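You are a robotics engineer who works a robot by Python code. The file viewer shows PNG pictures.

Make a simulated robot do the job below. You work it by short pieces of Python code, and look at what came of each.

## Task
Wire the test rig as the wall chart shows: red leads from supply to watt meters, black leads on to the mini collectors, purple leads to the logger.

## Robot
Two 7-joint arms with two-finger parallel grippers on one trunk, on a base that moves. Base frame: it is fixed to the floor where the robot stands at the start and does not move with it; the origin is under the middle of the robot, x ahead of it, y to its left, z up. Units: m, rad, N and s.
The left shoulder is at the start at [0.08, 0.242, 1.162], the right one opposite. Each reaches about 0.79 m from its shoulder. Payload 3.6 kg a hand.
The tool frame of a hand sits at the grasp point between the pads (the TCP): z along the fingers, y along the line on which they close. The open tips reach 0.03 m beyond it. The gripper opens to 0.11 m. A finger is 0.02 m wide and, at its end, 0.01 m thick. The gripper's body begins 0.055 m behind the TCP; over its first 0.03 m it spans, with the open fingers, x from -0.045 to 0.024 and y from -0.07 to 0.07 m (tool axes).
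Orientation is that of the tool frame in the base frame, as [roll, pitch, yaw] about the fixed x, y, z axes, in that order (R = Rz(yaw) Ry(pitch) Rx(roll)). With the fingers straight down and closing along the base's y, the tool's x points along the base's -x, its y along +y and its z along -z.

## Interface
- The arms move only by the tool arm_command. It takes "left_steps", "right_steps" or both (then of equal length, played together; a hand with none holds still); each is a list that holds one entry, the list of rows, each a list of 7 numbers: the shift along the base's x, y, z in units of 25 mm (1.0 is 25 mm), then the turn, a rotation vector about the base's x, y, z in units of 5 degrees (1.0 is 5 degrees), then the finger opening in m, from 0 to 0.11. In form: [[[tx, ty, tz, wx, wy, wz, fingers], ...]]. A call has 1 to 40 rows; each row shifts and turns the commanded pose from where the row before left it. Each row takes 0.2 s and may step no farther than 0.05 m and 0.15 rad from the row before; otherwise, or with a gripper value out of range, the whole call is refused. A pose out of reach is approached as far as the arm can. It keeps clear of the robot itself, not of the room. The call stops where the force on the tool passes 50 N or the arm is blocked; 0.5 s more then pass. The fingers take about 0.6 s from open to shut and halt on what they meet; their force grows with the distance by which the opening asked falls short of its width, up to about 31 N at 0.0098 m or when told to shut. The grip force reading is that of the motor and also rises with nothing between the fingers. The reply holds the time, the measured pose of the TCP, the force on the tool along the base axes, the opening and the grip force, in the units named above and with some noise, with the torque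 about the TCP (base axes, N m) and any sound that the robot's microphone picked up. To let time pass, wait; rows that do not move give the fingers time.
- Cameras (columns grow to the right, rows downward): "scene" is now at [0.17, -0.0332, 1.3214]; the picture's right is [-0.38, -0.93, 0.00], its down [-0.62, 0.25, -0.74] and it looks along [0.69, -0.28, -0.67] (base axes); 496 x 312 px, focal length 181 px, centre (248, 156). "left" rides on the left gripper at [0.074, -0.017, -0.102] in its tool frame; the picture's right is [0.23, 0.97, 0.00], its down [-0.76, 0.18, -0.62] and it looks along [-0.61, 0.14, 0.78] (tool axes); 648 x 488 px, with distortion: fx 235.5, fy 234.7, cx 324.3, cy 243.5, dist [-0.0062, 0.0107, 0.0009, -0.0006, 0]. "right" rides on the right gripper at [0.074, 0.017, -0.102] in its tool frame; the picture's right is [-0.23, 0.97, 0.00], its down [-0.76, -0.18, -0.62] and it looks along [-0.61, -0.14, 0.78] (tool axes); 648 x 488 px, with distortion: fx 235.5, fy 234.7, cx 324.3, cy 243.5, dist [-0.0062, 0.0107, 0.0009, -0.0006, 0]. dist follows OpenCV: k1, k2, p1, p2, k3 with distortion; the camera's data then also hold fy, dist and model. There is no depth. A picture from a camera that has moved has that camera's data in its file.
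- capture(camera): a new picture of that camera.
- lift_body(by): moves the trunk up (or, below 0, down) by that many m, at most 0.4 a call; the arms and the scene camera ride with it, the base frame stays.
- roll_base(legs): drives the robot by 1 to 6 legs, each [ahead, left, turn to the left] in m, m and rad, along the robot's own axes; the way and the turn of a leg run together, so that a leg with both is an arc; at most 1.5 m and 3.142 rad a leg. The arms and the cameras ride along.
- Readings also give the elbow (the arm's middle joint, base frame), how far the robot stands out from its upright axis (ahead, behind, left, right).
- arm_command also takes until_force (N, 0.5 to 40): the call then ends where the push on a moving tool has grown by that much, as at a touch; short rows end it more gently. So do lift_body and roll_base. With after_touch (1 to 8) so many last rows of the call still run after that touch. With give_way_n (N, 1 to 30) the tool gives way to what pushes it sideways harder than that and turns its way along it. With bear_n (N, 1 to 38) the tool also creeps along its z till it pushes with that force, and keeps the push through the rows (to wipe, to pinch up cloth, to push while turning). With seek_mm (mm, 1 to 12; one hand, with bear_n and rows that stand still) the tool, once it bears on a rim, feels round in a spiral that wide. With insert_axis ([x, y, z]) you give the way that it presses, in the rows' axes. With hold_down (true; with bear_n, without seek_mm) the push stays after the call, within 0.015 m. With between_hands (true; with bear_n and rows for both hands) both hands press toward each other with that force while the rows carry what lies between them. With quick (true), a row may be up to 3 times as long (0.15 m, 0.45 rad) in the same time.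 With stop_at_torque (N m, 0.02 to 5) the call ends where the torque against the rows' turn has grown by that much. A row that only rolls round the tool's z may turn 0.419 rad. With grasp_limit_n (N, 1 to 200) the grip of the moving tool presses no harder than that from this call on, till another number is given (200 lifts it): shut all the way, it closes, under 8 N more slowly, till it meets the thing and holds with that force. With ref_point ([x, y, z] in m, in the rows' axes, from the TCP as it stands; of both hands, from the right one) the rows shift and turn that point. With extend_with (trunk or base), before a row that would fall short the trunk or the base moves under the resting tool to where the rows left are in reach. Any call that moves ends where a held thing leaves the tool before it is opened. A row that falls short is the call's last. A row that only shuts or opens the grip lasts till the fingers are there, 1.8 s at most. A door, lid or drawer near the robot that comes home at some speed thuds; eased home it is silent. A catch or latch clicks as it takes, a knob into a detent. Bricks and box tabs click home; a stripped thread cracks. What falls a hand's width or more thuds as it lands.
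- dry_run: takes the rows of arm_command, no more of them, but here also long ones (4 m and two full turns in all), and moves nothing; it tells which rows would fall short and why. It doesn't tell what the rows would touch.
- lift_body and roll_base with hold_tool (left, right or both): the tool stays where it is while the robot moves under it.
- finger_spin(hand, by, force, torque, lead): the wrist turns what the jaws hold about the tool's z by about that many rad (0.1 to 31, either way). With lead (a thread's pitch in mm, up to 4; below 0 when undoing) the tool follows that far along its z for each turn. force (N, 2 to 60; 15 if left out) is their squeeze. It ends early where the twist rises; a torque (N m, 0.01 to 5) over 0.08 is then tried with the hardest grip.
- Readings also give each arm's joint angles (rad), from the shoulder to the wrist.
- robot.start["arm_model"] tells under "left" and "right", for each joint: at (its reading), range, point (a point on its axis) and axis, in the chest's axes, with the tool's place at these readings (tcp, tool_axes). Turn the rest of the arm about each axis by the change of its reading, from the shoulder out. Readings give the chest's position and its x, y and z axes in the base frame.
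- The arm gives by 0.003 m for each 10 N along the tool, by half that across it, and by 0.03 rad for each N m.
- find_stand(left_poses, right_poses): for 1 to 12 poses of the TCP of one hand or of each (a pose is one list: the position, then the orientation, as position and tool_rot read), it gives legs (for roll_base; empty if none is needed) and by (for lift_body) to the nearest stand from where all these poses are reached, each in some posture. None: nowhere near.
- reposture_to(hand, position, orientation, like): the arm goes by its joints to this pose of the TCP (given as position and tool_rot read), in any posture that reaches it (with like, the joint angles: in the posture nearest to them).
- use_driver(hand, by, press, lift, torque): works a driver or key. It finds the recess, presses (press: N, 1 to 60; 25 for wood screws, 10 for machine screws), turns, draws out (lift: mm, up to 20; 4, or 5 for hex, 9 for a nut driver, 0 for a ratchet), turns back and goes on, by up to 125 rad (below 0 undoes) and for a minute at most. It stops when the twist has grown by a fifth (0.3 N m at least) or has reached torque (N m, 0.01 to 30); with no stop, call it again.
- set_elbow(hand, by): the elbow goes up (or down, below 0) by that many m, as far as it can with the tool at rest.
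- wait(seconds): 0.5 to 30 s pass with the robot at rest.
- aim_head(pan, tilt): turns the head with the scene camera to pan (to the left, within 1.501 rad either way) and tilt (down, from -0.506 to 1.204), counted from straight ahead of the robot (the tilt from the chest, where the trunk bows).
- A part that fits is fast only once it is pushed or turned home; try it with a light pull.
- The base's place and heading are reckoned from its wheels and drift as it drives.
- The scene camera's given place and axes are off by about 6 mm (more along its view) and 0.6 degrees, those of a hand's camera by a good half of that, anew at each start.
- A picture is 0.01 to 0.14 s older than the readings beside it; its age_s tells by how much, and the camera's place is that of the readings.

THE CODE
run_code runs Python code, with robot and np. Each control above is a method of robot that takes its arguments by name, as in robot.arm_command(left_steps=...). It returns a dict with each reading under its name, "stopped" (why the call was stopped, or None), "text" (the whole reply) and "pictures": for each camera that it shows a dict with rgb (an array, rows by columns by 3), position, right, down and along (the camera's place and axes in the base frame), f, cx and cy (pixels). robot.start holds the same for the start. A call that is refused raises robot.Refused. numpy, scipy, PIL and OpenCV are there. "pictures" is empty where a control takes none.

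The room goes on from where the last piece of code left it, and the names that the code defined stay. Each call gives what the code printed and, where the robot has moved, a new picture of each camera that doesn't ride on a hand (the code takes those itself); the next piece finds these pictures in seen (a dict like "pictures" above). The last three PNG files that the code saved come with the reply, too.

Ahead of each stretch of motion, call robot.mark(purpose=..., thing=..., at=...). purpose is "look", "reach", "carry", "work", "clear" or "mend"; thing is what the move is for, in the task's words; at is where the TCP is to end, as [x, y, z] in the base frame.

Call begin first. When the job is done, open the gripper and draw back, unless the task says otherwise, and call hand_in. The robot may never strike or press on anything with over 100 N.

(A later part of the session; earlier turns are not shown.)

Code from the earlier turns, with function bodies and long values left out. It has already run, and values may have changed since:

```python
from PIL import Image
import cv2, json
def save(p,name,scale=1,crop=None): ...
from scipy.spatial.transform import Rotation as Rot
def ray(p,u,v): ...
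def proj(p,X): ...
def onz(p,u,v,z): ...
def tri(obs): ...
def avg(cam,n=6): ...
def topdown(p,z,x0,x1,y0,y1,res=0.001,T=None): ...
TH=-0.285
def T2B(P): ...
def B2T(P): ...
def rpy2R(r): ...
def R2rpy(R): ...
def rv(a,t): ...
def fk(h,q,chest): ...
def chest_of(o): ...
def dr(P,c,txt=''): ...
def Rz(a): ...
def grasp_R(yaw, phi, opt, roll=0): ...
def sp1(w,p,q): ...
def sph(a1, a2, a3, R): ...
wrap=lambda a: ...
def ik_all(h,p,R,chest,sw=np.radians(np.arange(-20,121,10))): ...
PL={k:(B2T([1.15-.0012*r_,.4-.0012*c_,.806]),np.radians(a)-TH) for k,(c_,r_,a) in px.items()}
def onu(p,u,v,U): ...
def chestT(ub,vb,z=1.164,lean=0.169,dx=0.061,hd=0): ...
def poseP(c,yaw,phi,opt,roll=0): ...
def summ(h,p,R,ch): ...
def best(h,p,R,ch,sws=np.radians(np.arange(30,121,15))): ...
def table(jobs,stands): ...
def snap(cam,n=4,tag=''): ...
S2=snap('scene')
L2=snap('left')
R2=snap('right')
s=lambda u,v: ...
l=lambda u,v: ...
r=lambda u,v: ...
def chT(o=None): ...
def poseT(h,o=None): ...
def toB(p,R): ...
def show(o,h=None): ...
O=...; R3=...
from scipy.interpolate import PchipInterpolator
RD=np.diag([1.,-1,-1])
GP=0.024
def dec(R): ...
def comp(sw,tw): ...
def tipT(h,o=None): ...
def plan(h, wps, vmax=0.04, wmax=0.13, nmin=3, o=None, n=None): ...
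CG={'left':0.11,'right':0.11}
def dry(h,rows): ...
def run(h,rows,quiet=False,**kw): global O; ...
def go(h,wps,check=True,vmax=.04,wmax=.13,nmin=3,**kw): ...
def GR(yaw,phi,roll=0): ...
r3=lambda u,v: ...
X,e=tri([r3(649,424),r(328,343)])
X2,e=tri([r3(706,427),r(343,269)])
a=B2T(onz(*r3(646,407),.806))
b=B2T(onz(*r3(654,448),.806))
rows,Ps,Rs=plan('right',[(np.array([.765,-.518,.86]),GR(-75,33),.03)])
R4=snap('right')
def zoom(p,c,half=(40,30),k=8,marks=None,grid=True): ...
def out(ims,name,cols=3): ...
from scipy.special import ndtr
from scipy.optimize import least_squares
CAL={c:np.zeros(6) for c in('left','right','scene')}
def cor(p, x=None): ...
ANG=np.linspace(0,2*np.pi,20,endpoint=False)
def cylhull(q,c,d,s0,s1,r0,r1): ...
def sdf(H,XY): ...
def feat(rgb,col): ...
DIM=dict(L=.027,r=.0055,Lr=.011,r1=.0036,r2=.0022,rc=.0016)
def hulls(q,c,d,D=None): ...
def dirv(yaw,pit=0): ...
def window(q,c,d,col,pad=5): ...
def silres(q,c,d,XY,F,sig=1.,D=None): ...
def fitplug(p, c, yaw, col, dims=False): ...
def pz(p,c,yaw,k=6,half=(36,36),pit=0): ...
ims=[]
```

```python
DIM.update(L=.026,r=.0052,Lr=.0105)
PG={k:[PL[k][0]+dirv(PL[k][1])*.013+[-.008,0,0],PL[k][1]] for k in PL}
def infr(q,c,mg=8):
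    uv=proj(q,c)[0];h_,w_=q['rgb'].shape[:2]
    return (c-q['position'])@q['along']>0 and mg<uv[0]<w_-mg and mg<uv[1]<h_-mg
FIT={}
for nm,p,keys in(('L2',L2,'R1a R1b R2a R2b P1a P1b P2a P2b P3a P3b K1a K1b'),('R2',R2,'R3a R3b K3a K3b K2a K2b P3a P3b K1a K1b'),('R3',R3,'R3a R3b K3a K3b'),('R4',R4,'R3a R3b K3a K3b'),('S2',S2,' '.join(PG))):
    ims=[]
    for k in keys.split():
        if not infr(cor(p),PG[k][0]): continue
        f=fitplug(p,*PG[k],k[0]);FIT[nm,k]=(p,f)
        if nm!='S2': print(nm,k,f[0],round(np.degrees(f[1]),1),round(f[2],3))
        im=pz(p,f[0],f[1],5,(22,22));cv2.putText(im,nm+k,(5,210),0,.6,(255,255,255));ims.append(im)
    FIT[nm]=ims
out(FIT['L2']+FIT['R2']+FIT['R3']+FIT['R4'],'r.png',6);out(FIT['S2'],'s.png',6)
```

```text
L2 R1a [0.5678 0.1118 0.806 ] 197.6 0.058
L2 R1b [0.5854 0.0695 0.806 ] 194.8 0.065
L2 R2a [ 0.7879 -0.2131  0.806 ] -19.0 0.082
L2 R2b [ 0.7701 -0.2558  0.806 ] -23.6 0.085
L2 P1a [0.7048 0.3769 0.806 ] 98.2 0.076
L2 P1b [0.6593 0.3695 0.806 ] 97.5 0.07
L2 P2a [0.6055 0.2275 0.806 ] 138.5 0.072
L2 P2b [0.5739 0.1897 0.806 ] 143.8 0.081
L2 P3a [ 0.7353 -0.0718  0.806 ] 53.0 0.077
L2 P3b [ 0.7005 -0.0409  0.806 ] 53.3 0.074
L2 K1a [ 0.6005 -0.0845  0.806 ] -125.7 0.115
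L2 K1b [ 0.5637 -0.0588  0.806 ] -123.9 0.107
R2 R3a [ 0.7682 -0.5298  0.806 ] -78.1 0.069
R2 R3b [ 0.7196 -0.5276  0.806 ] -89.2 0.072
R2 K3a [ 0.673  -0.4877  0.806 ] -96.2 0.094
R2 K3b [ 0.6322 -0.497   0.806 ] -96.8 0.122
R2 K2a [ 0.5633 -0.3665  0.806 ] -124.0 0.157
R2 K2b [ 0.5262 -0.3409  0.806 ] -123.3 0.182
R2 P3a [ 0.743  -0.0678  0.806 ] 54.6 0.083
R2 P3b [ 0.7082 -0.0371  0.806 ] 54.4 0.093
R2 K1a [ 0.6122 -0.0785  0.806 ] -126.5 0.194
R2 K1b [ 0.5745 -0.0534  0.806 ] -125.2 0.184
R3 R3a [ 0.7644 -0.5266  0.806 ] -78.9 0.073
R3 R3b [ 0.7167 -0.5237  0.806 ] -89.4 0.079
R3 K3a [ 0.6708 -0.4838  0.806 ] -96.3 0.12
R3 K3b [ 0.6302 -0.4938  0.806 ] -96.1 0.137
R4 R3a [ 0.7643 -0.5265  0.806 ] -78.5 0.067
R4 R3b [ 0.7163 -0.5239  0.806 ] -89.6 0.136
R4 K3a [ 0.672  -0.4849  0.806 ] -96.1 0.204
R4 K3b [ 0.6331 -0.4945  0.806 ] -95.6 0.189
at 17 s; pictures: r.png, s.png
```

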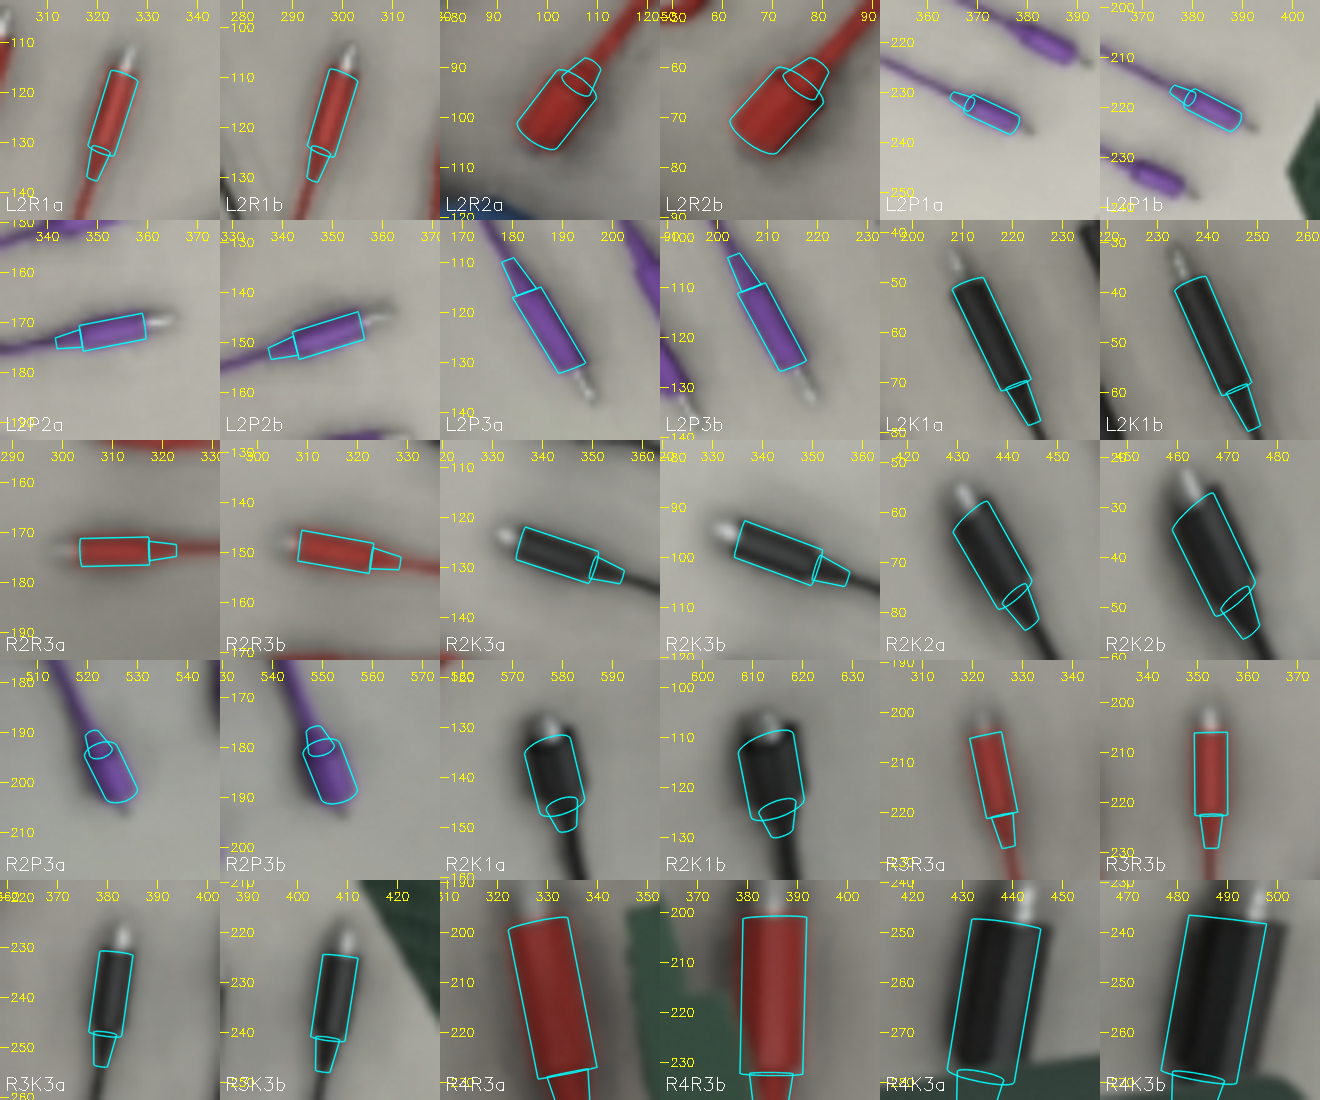

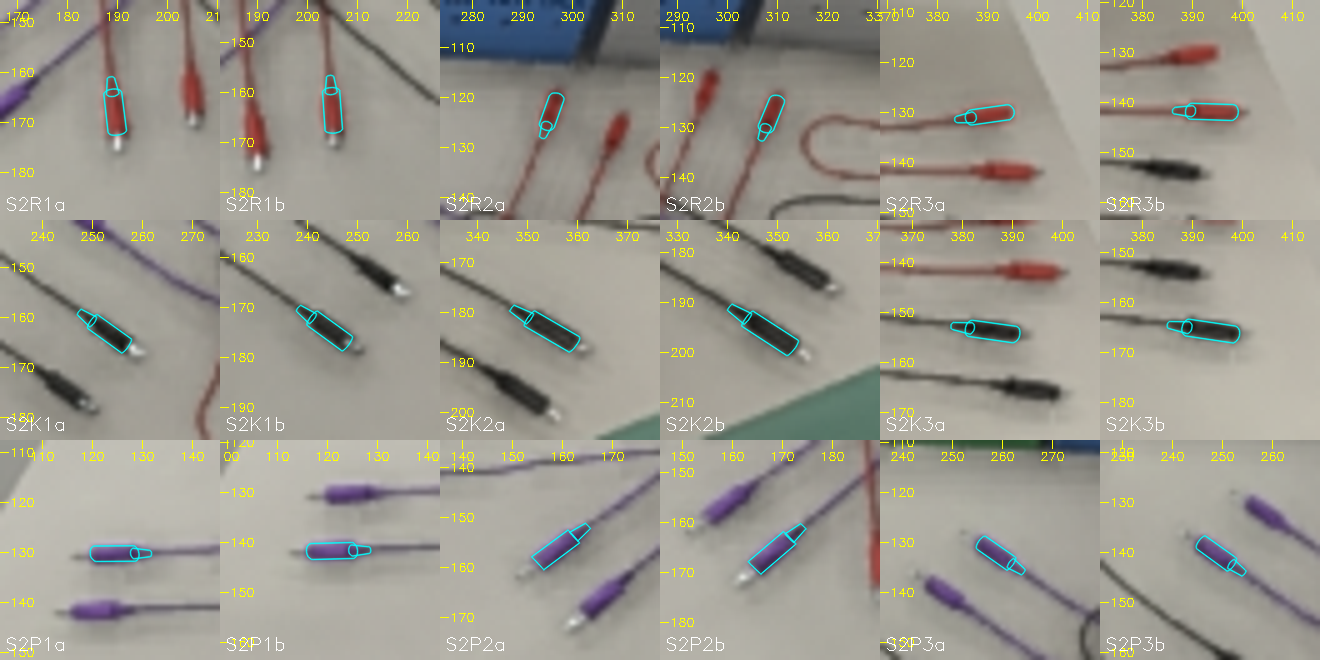

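```python
OBS=[]   # (picture, name, u, v, sigma)
for key,val in FIT.items():
    if isinstance(key,tuple):
        p,f=val;k=key[1]
        if k[0]=='K' and key[0]=='R4': continue
        OBS.append((p,k,*proj(cor(p),f[0]-dirv(f[1])*.013)[0],.8 if k[0]=='K' else .35))
FOB=[(R3,'right',-1,1,237.7,217.2),(R3,'right',-1,-1,249.5,239.7),(R3,'right',1,1,412.1,182.3),(R3,'right',1,-1,412.1,209.7),(R4,'right',-1,1,295.7,205.5),(R4,'right',-1,-1,303.5,228.5),(R4,'right',1,1,345.7,195.3),
 (L2,'left',-1,1,228.,170.),(L2,'left',-1,-1,229.,199.7),(L2,'left',1,1,412.3,209.3),(L2,'left',1,-1,399.7,233.)]
PT={k:PG[k][0].copy() for k in PG}
def BA(prior=None,verbose=True):
    names=sorted({o[1] for o in OBS});cams=['left','right','scene']
    def un(x): return {c:x[6*i:6*i+6] for i,c in enumerate(cams)},x[18:21],dict(zip(names,x[21:].reshape(-1,3)))
    def f(x):
        C,(zp,fw,fl),P=un(x);r=[];Q={}
        for p,k,u,v,sg in OBS:
            if id(p) not in Q: Q[id(p)]=cor(p,C[p['cam']])
            r+=list((proj(Q[id(p)],P[k])[0]-[u,v])/sg)
        for p,h,sy,sx,u,v in FOB:
            t,R=poseT(h,p['obs']);r+=list((proj(cor(p,C[h]),t+R@[sx*fw,sy*p['obs'][h+'_finger_gap']/2,fl])[0]-[u,v])/.7)
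        for c in cams: r+=list(C[c]/([.003,.003,.005,.005,.005,.005] if c!='scene' else [.005,.005,.012,.01,.01,.01]))
        r+=[(fw-.01)/.001,(fl-.03)/.0007]
        r+=[(P[k][2]-zp)/.0004 for k in names if k in PG]
        if prior: r+=prior(P,zp)
        return np.array(r)
    x0=np.r_[np.concatenate([CAL[c] for c in cams]),.806,.01,.03,np.concatenate([PT[k] for k in names])]
    so=least_squares(f,x0,loss='soft_l1',f_scale=2,x_scale=.001);C,ex,P=un(so.x);sd=np.sqrt(np.diag(np.linalg.inv(so.jac.T@so.jac)))
    for c in cams: CAL[c]=C[c].copy()
    PT.update(P)
    if verbose:
        for i,c in enumerate(cams): print(c,C[c],'+-',sd[6*i:6*i+6])
        print('zp,fw,fl',ex,sd[18:21],'rms',np.sqrt(np.mean(so.fun**2)))
        print('big',[(o[0]['cam'],o[1],so.fun[2*i:2*i+2].round(1)) for i,o in enumerate(OBS) if np.abs(so.fun[2*i:2*i+2]).max()>2.5]);print('fingers',so.fun[2*len(OBS):2*len(OBS)+2*len(FOB)].round(1))
    return ex
ZP=BA()[0]
for k in PG: print(k,PT[k],end='; ')
out([zoom(L2,c,(25,25),9) for c in((225,185),(408,220))],'l.png')
```

```text
left [ 0.0028  0.0021  0.0077  0.0015 -0.0021  0.0022] +- [0.0006 0.0006 0.0007 0.0034 0.0031 0.0021]
right [-0.0019 -0.0041  0.0008  0.0019  0.0044 -0.005 ] +- [0.0003 0.0005 0.0008 0.0017 0.0015 0.0021]
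scene [-0.0008  0.0031  0.0101 -0.0039  0.0022 -0.    ] +- [0.0021 0.0033 0.0011 0.0056 0.0027 0.0019]
zp,fw,fl [0.8003 0.0093 0.03  ] [0.0016 0.0002 0.0006] rms 0.6207341407688023
big []
fingers [-1.5 -0.1 -1.2 -0.3 -0.6 -0.8 -0.9 -1.   3.1  0.1  3.3  1.3 -0.1  1.   0.3  0.1 -0.1  0.1  0.1 -0.2 -0.1  0.1]
R1a [0.5838 0.1212 0.8004]; R1b [0.6014 0.0782 0.8003]; R2a [ 0.7782 -0.2047  0.8003]; R2b [ 0.7609 -0.2466  0.8003]; R3a [ 0.7632 -0.5184  0.8003]; R3b [ 0.7169 -0.5156  0.8003]; K1a [ 0.6124 -0.0689  0.8003]; K1b [ 0.5747 -0.043   0.8003]; K2a [ 0.566  -0.3572  0.8003]; K2b [ 0.5284 -0.3315  0.8003]; K3a [ 0.6716 -0.4758  0.8003]; K3b [ 0.6306 -0.4858  0.8003]; P1a [0.7106 0.3693 0.8003]; P1b [0.6648 0.3621 0.8003]; P2a [0.6187 0.2245 0.8003]; P2b [0.5878 0.1875 0.8003]; P3a [ 0.7302 -0.0776  0.8003]; P3b [ 0.6953 -0.0466  0.8003];
at 17 s; pictures: l.png
```

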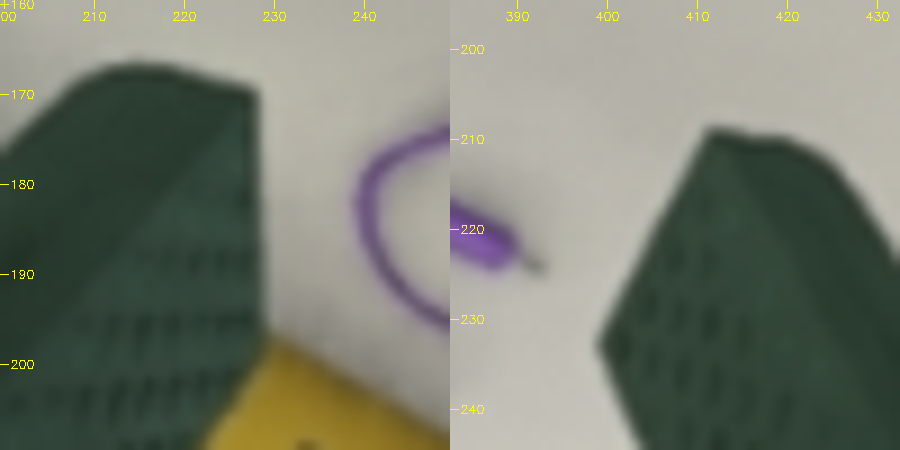

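```python
def triT(obs): return tri([(cor(p),u,v) for p,u,v in obs])
def dot(p,u,v,rad=3.5):
    g=p['rgb'].astype(float).sum(2)
    for it in range(3):
        x0,y0=int(round(u)),int(round(v));n=int(rad)+3
        X,Y=np.meshgrid(np.arange(x0-n,x0+n+1),np.arange(y0-n,y0+n+1));G=g[Y,X];d=np.hypot(X-u,Y-v)
        ring=(d>rad)&(d<rad+2);k=np.linalg.lstsq(np.stack([X[ring]-u,Y[ring]-v,np.ones(ring.sum())],1),G[ring],rcond=None)[0]
        w=np.clip(k[0]*(X-u)+k[1]*(Y-v)+k[2]-G,0,None)*(d<=rad);w=np.clip(w-.25*w.max(),0,None)
        u,v=(w*X).sum()/w.sum(),(w*Y).sum()/w.sum()
    return u,v
D_=lambda t,rad=2.5:(t[0],*dot(*t,rad))
so_=dict(S5=[s(440,259),l(726,564),r(1281,616)],S12=[s(466,260),l(689,544),r(1243,609)],S24=[s(492,261),l(651,523),r(1204,603)],YI=[s(543,264),l(566,476),r(1130,595)],YO=[s(568,265),l(523,454),r(1089,589)],GO=[s(656,271),l(353,357)],GD=[s(683,272),l(299,326)],BI=[s(721,274),l(212,278)],BO=[s(749,276),l(146,241)],BD=[s(776,278),l(76,203)],LB=[s(856,281),r(620,501)],LC=[s(885,283),r(571,493)])
for k,ob in so_.items():
    ob=[D_(t,2 if t[0] is S2 else 3) for t in ob];X,e=triT(ob);print(k,X,np.array(e)*1000)
print('Cc',triT([s(488,186),l(585,613)]),'Co',triT([s(835,202),r(733,632)]))
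print('shelf front right',triT([s(948,232),r(495,562)]),triT([s(948,232),r3(562,564)]))
print('black coll. top-front right',triT([s(731,171),l(40,405)]),' bottom',triT([s(727,213),l(132,362)]))
print('cream bottom right',triT([s(566,205),l(485,540),r(1160,679)]))
print('green top right',triT([s(700,236),l(208,345)]),'green bottom right',triT([s(697,289),l(298,293)]))
# side view of the hand against the rig, drawn in the scene picture
q=cor(S2);im=np.array(Image.fromarray(S2['rgb']).crop((140,30,380,130)).resize((1440,600),Image.LANCZOS))
Image.fromarray(im).save('s.png')
```

```text
S5 [0.8276 0.2371 0.8344] [0.4019 0.1106 0.4018]
S12 [0.8272 0.2031 0.8347] [0.4763 0.1504 0.3846]
S24 [0.8275 0.1693 0.8345] [0.6317 0.3225 0.7498]
YI [0.8236 0.0982 0.8439] [5.1858 2.9595 7.9836]
YO [0.8265 0.0648 0.8343] [0.3947 0.1376 0.2727]
GO [ 0.8255 -0.0524  0.8346] [0.1709 0.1709]
GD [ 0.8263 -0.0867  0.8321] [0.2972 0.2972]
BI [ 0.8256 -0.1357  0.8333] [0.2631 0.2631]
BO [ 0.8251 -0.1696  0.8336] [0.0525 0.0525]
BD [ 0.8257 -0.2044  0.8332] [0.7532 0.7532]
LB [ 0.8248 -0.3086  0.8333] [0.0647 0.0647]
LC [ 0.8249 -0.3425  0.8346] [0.8579 0.8579]
Cc (array([0.8454, 0.1479, 0.9331]), [np.float64(0.0003923126917309163), np.float64(0.0003923126917310784)]) Co (array([ 0.8431, -0.2531,  0.9327]), [np.float64(0.0005125836057529549), np.float64(0.0005125836057526758)])
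shelf front right (array([ 0.8432, -0.3989,  0.8987]), [np.float64(0.0008664851334490319), np.float64(0.0008664851334489233)]) (array([ 0.8308, -0.4134,  0.8864]), [np.float64(0.021324118936603353), np.float64(0.02132411893660344)])
black coll. top-front right (array([ 0.8468, -0.1299,  0.9623]), [np.float64(0.00027066703632315395), np.float64(0.00027066703632339204)])  bottom (array([ 0.859 , -0.1347,  0.8968]), [np.float64(0.0020335465149065456), np.float64(0.0020335465149066007)])
cream bottom right (array([0.8456, 0.0664, 0.9125]), [np.float64(0.006759600190642692), np.float64(0.005556214430309257), np.float64(0.0017797569198120054)])
green top right (array([ 0.8244, -0.1034,  0.892 ]), [np.float64(0.000138846703932947), np.float64(0.00013884670393316448)]) green bottom right (array([ 0.8349, -0.1087,  0.7895]), [np.float64(0.001348507233166066), np.float64(0.0013485072331659317)])
at 17 s; pictures: s.png
```

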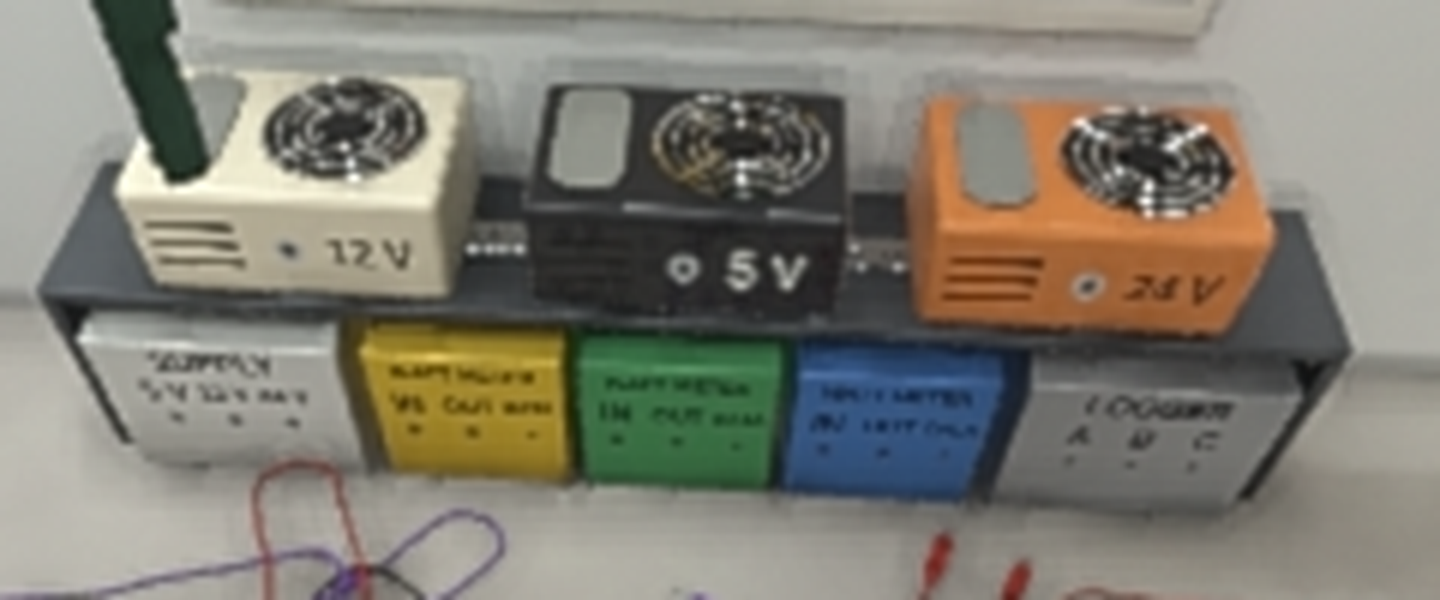

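```python
def low_off(R): return min((R@[sx*.01,sy*.015,.03-GP])[2] for sx in(-1,1) for sy in(-1,1))
def lin(h,d,n,gap=None):
    g=CG[h] if gap is None else gap
    return [[*map(float,T2B(np.asarray(d,float))/n/.025),0,0,0,float(g)] for _ in range(n)]
c,yaw,e,_=fitplug(R4,np.array([.7643,-.5265,ZP]),np.radians(-78.5),'R');print(c,np.degrees(yaw),e)
R=GR(np.degrees(yaw),33);ZT=ZP-DIM['r']
g=c-dirv(yaw)*.015;g[2]=ZT-low_off(R);print(g,low_off(R))
robot.mark(purpose='reach',thing='red lead plug',at=T2B(g-GP*R[:,2]).tolist())
go('right',[(g+[0,0,.03],R,.026),(g+[0,0,.006],R,.026)],vmax=.02)
run('right',lin('right',[0,0,-.012],12),until_force=2.5)
gg,RR=tipT('right');print(gg,gg[2]+low_off(RR))
R5=snap('right');save(R5,'r.png',6,(240,140,440,320))
```

```text
[ 0.766  -0.5312  0.8003] -78.21456956505675 0.06878633992038678
[ 0.763  -0.5165  0.8056] -0.010478413757822814
t=18.2 stopped=None
 right T[ 0.7596 -0.5032  0.8325] F[ 1.3 -0.7 -0.5] M[ 0.03  0.   -0.03] gap 0.0262 grip 0.1 q[ 0.44  1.48 -0.75  1.84  1.41 -1.79 -0.31]
 | right joints allow a turn about the tool's z of: [3.316, -2.618]
t=19.5 stopped=stopped in row 4 (right hand): the force on the tool changed by as much as was asked; the commanded pose now lies on the row's line, as far along as the tool got
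 right T[ 0.7584 -0.5038  0.8308] F[-1.9  0.5  2.1] M[-0.04  0.09  0.  ] gap 0.0261 grip 0.5 q[ 0.43  1.47 -0.75  1.83  1.4  -1.79 -0.31]
 | right joints allow a turn about the tool's z of: [3.316, -2.618] | stopped in row 4 (right hand): the force on the tool changed by as much as was asked; the commanded pose now lies on the row's line, as far along as the tool got
[ 0.7613 -0.5166  0.8107] 0.8001685222347661
at 20 s; pictures: scene, r.png
```

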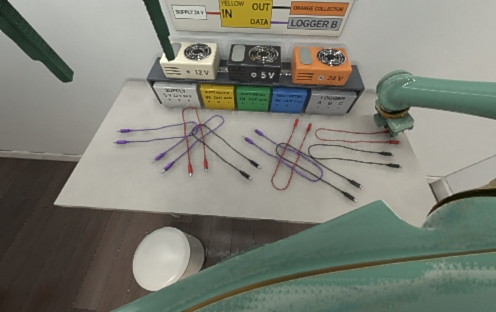

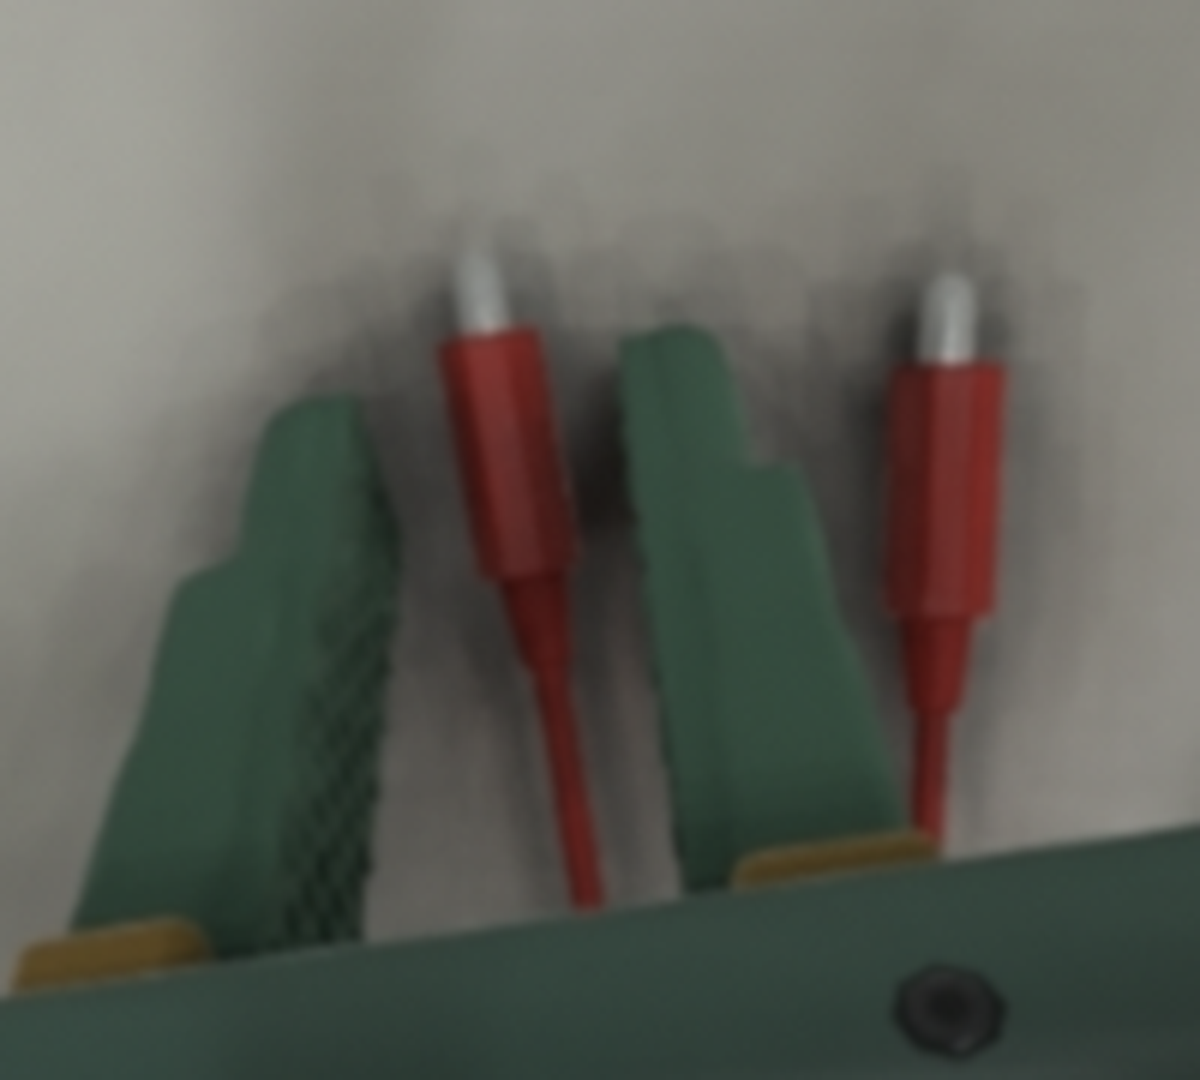

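```python
for k,c0,y0 in(('R3a',[.766,-.531],-78.3),('R3b',[.717,-.528],-89.5)):
    for p in(R3,R4,R5):
        o_=[]
        for z in(.800,.805,.810):
            f=fitplug(p,np.r_[c0,z],np.radians(y0),'R',dims=True);o_.append('%s %.1f L%.4f r%.4f'%(f[0][:2],np.degrees(f[1]),f[3][0],f[3][1]))
        print(k,' | '.join(o_))
    OBS.append((R5,k,*proj(cor(R5),f[0]-dirv(f[1])*f[3][0]/2)[0],.35))
ZP=BA()[0]
print(O['right_tool_rot'],poseT('right')[1])
```

```text
R3a [ 0.7656 -0.5312] -78.5 L0.0262 r0.0053 | [ 0.765  -0.5312] -78.5 L0.0269 r0.0053 | [ 0.7644 -0.5312] -78.5 L0.0269 r0.0052
R3a [ 0.7661 -0.5313] -78.2 L0.0262 r0.0054 | [ 0.7656 -0.5309] -78.2 L0.0256 r0.0053 | [ 0.7651 -0.5305] -78.2 L0.0250 r0.0052
R3a [ 0.7666 -0.5316] -78.1 L0.0258 r0.0053 | [ 0.7659 -0.5311] -78.1 L0.0250 r0.0051 | [ 0.7651 -0.5306] -78.1 L0.0241 r0.0050
R3b [ 0.7173 -0.5286] -89.0 L0.0265 r0.0053 | [ 0.7173 -0.5286] -88.9 L0.0261 r0.0052 | [ 0.7173 -0.5287] -89.0 L0.0271 r0.0051
R3b [ 0.7171 -0.5288] -88.1 L0.0258 r0.0053 | [ 0.7178 -0.5285] -88.2 L0.0259 r0.0052 | [ 0.7185 -0.528 ] -87.5 L0.0251 r0.0049
R3b [ 0.7167 -0.5289] -89.8 L0.0263 r0.0054 | [ 0.7176 -0.5285] -89.8 L0.0255 r0.0053 | [ 0.7185 -0.5281] -89.8 L0.0247 r0.0051
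left [ 0.0028  0.0022  0.0076  0.0017 -0.002   0.0022] +- [0.0005 0.0006 0.0007 0.0034 0.0029 0.002 ]
right [-0.0017 -0.004   0.0009  0.0027  0.0037 -0.005 ] +- [0.0003 0.0005 0.0008 0.0014 0.0014 0.0021]
scene [-0.0006  0.0034  0.0101 -0.0036  0.0019 -0.    ] +- [0.0021 0.0033 0.0011 0.0056 0.0026 0.002 ]
zp,fw,fl [0.8    0.0093 0.0299] [0.0015 0.0002 0.0006] rms 0.6404100897992754
big []
fingers [-1.7 -0.1 -1.4 -0.3 -0.6 -0.9 -0.8 -1.1  2.9  0.   3.2  1.3 -0.2  0.9  0.3  0.1 -0.1  0.1  0.1 -0.2 -0.1  0.1]
[-3.137, -0.58, -1.646] [[ 0.1742 -0.9775  0.1186]
 [-0.8181 -0.2107 -0.535 ]
 [ 0.548  -0.0038 -0.8365]]
at 20 s; pictures: none, as the robot has not moved
```

```python
ZT=.8002;ZP=ZT+.0053
ex=BA(lambda P,zp:[(zp-ZP)/.0003])
c,yaw,e,_=fitplug(R5,np.array([.766,-.531,ZP]),np.radians(-78.2),'R');print(c,np.degrees(yaw))
rows=lin('right',[.0006,0,.0011],1,.019)+lin('right',[0,0,0],1,.012)+lin('right',[0,0,0],2,0.0)
run('right',rows)
R6=snap('right');save(R6,'r.png',8,(270,160,400,290))
gg,RR=tipT('right');print(gg,gg[2]+low_off(RR))
```

```text
left [ 0.0036  0.0031  0.0064  0.0013 -0.007   0.    ] +- [0.0005 0.0007 0.0008 0.0034 0.0029 0.002 ]
right [-0.0019 -0.0033 -0.0009  0.0002  0.0055 -0.0032] +- [0.0003 0.0005 0.0007 0.0013 0.0014 0.002 ]
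scene [-0.0006  0.0013  0.0088 -0.0026  0.0038  0.0001] +- [0.0021 0.0031 0.0011 0.0055 0.0026 0.002 ]
zp,fw,fl [0.8053 0.0094 0.0285] [0.0003 0.0002 0.0007] rms 0.70830148680908
big []
fingers [-1.5 -0.1 -1.2 -0.4 -1.5 -1.  -1.6 -1.3  2.8 -0.   3.1  1.1 -0.6  0.9  0.4  0.   0.1 -0.1  0.1 -0.1 -0.1  0.3]
[ 0.7656 -0.5304  0.8055] -78.21536754007165
t=20.7 stopped=None
 right T[ 0.7598 -0.5037  0.8317] F[ 0.7 -0.4  0. ] M[0.01 0.01 0.  ] gap 0.01 grip 31.3 q[ 0.44  1.47 -0.75  1.83  1.41 -1.8  -0.31]
 | right joints allow a turn about the tool's z of: [3.316, -2.618]
[ 0.7625 -0.5165  0.8116] 0.8011103838847219
at 21 s; pictures: scene, r.png
```

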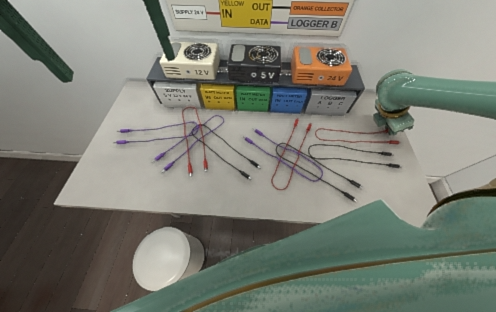

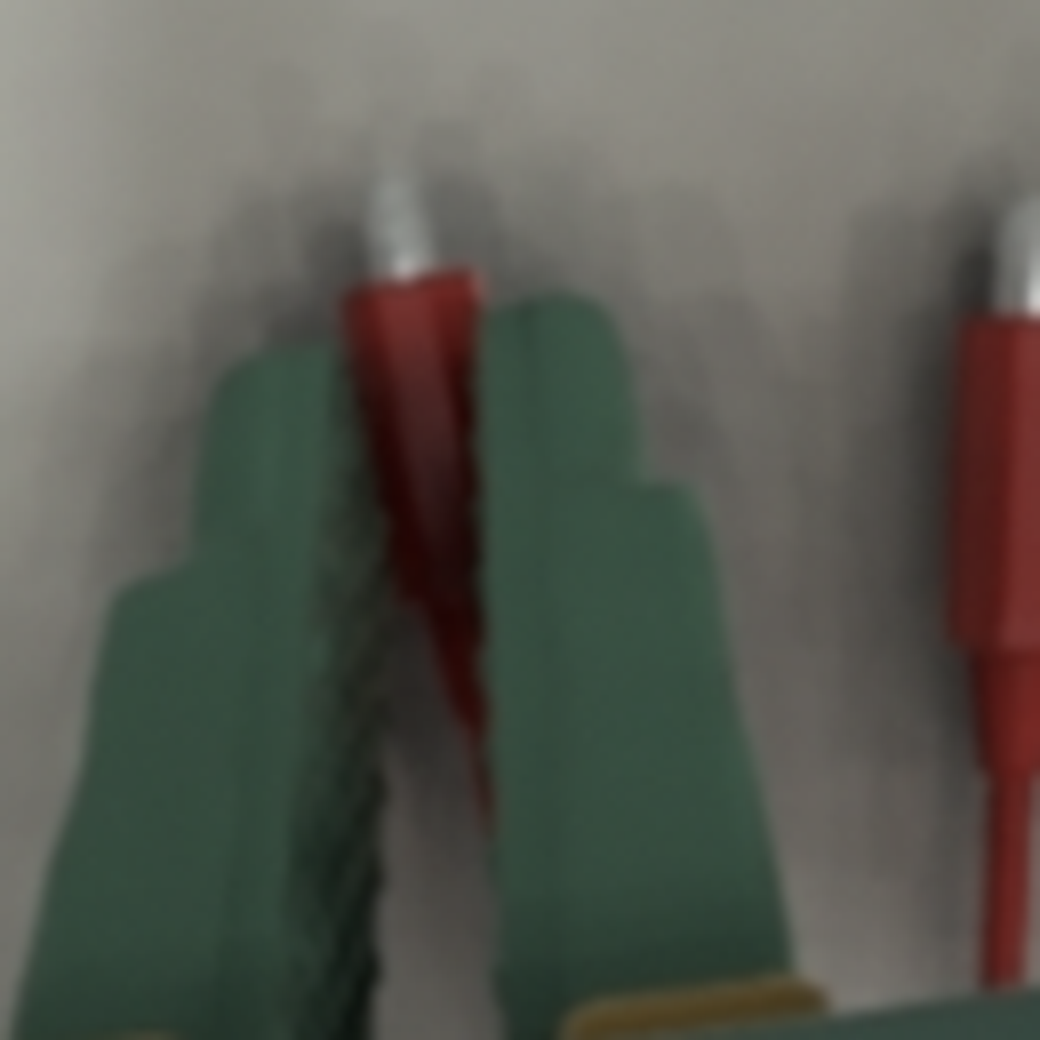

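```python
RY=-0.005
SK={k:np.array([.826-RY*(v+.05),v,.834]) for k,v in dict(S5=.237,S12=.203,S24=.169,YI=.099,YO=.065,YD=.031,GI=-.018,GO=-.052,GD=-.086,BI=-.1355,BO=-.1695,BD=-.2035,LA=-.2745,LB=-.3085,LC=-.3425).items()}
SK.update(Cc=np.array([.8455,.148,.933]),Ck=np.array([.8445,-.052,.933]),Co=np.array([.8435,-.253,.933]))
HELD={}
def note_held(h,p,col):
    t,R=poseT(h);yaw=np.arctan2(R[1,0],R[0,0]);g,_=tipT(h);c=g+dirv(yaw)*.015;c[2]=ZP
    q=cor(p);XY,F=window(q,c,dirv(yaw),col,5);n=dirv(yaw+np.pi/2)
    so=least_squares(lambda x:silres(q,c+dirv(yaw)*x[0]+n*x[1],dirv(yaw),XY,F),[0,0],x_scale=.001);c2=c+dirv(yaw)*so.x[0]+n*so.x[1]
    print('along,lateral',so.x)
    HELD[h]=dict(c=R.T@(c2-t),d=R.T@dirv(yaw),pic=p,col=col);print(HELD[h]['c'],HELD[h]['d']);return c2,yaw
c,yaw=note_held('right',R6,'R');out([pz(R6,c,yaw,10)],'r.png')
def held_goal(h,tgt,back,roll=0,yaw=None,dz=0,dv=0):
    # grip point and rotation that put the plug's shoulder `back` in front of the socket
    H=HELD[h];phi=np.degrees(np.arctan2(H['d'][2],H['d'][0]));yaw=RY if yaw is None else yaw;R=GR(np.degrees(yaw),phi,roll)
    sh=tgt-dirv(RY)*back+[0,dv,dz];return sh-R@H['c']+GP*R[:,2],R
def heldT(h,o=None):
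    t,R=poseT(h,o);return t+R@HELD[h]['c'],R@HELD[h]['d']
def simq(h,Ps,Rs,step=3):
    for i in sorted(set(list(range(0,len(Ps),step))+[len(Ps)-1])):
        s_=[x for x in ik_all(h,Ps[i],Rs[i],chT(),np.radians(np.arange(30,131,10))) if x[1][5]<0 and x[2]>.08]
        b=max(s_,key=lambda x:x[2]) if s_ else None
        print(i,Ps[i].round(3),'sw %d-%d'%(np.degrees(s_[0][0])+.1,np.degrees(s_[-1][0])+.1) if s_ else 'NONE',b[1].round(2) if s_ else '',round(b[2],2) if s_ else '')
g0,R0_=tipT('right');g1,R1_=held_goal('right',SK['YI'],.075)
wps=[(g0+[-.005,.005,.04],R0_,None),(np.array([.73,-.35,.90]),GR(-45,33),None),(np.array([.715,-.05,.885]),GR(-5,33),None),(g1,R1_,None)]
rows,Ps,Rs=plan('right',wps,vmax=.035);print(len(rows),dry('right',rows));simq('right',Ps,Rs)
Image.fromarray(topdown(cor(S2),.802,0.44,0.86,-0.6,0.45,0.0008)).save('s.png')
```

```text
along,lateral [-0.0005  0.0006]
[ 0.0088 -0.0006  0.0371] [0.837  0.0003 0.5472]
22 every row is in reach
0 [ 0.76  -0.504  0.832] sw 30-130 [-0.04  1.16 -0.02  1.83  1.33 -2.12 -0.4 ] 0.68
3 [ 0.748 -0.481  0.89 ] sw 60-130 [-0.11  1.24  0.13  2.01  1.57 -2.33 -0.25] 0.5
6 [ 0.728 -0.389  0.917] sw 70-130 [ 0.1   1.13 -0.03  2.29  1.71 -2.64 -0.18] 0.22
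9 [ 0.715 -0.289  0.92 ] sw 70-130 [ 0.86  1.2  -0.94  2.39  1.7  -2.49 -0.15] 0.13
12 [ 0.707 -0.188  0.916] sw 70-120 [ 0.98  0.9  -1.06  2.35  1.74 -2.68 -0.16] 0.16
15 [ 0.702 -0.088  0.909] sw 60-130 [ 1.36  0.67 -1.5   2.19  1.58 -2.35 -0.3 ] 0.32
18 [0.707 0.011 0.892] sw 30-130 [ 1.4   0.39 -1.56  1.89  1.48 -2.21 -0.46] 0.62
21 [0.723 0.093 0.862] sw 30-130 [ 1.4   0.14 -1.59  1.5   1.32 -1.98 -0.68] 0.54
22 [0.724 0.099 0.86 ] sw 30-130 [ 1.4   0.13 -1.6   1.47  1.31 -1.96 -0.7 ] 0.53
at 21 s; pictures: scene, r.png, s.png
```

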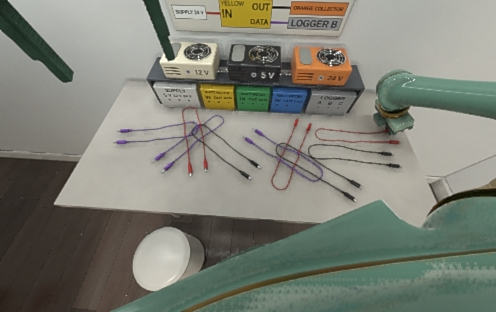

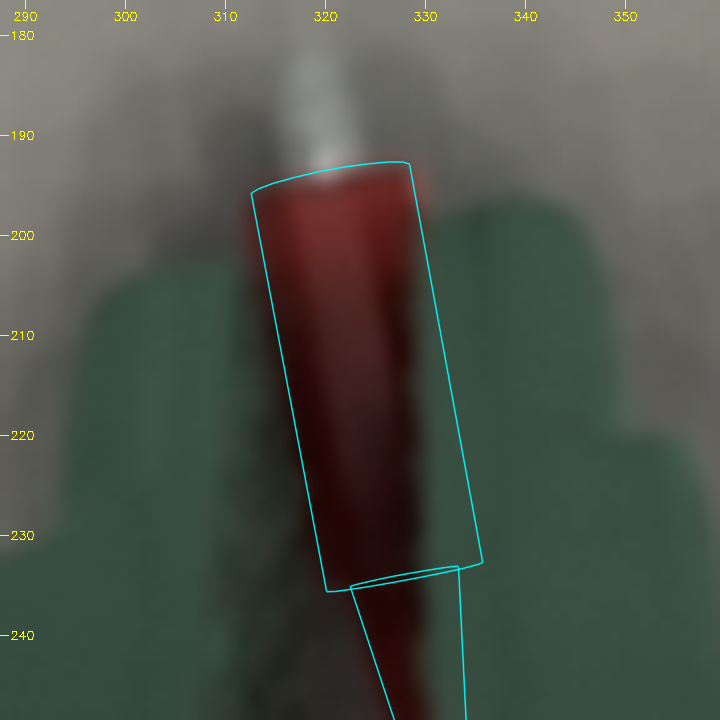

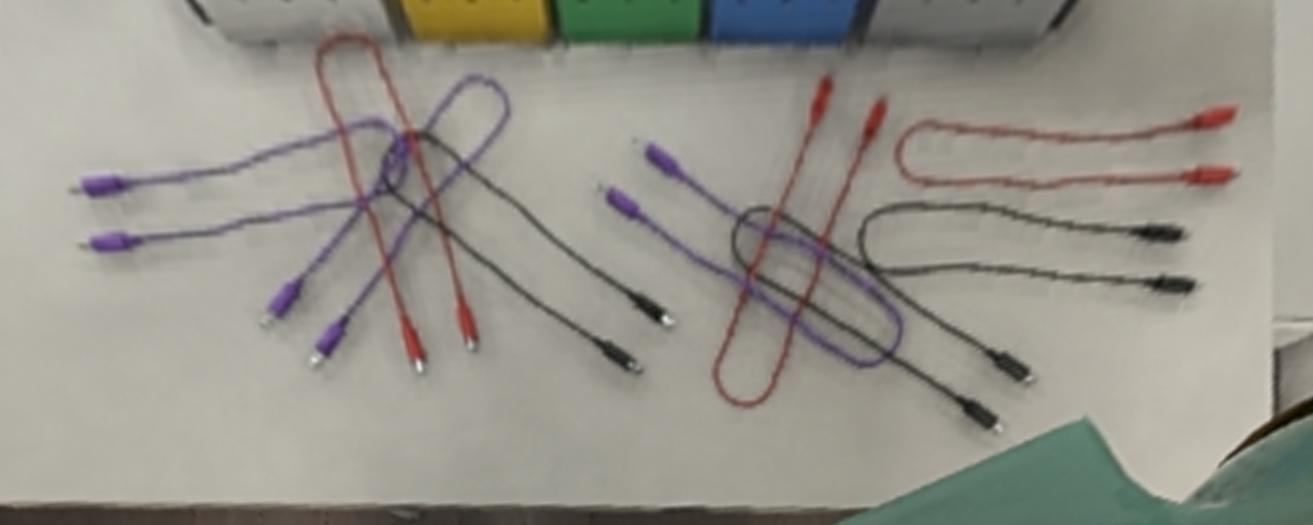

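```python
wps=[(g0+[0,.008,.04],R0_,None),(np.array([.765,-.35,.89]),GR(-50,22),None),(np.array([.745,-.08,.885]),GR(-10,25),None),(g1,R1_,None)]
robot.mark(purpose='carry',thing='red lead to yellow watt meter IN',at=T2B(held_goal('right',SK['YI'],0)[0]-GP*R1_[:,2]).tolist())
go('right',wps,vmax=.035)
R7=snap('right');L7=snap('left');S7=snap('scene');save(R7,'r.png',4,(170,60,490,290));save(L7,'l.png',3,(60,60,500,330))
print(heldT('right'))
```

```text
t=25.9 stopped=None
 right T[0.7245 0.0996 0.8603] F[-0.9  0.2 -0.2] M[-0.04  0.    0.02] gap 0.01 grip 30.8 q[ 1.12  0.08 -1.24  1.48  1.1  -2.17 -0.84]
 | right joints allow a turn about the tool's z of: [2.967, -2.269]
(array([0.7521, 0.1001, 0.834 ]), array([ 0.9999, -0.0098, -0.004 ]))
at 26 s; pictures: scene, r.png, l.png
```

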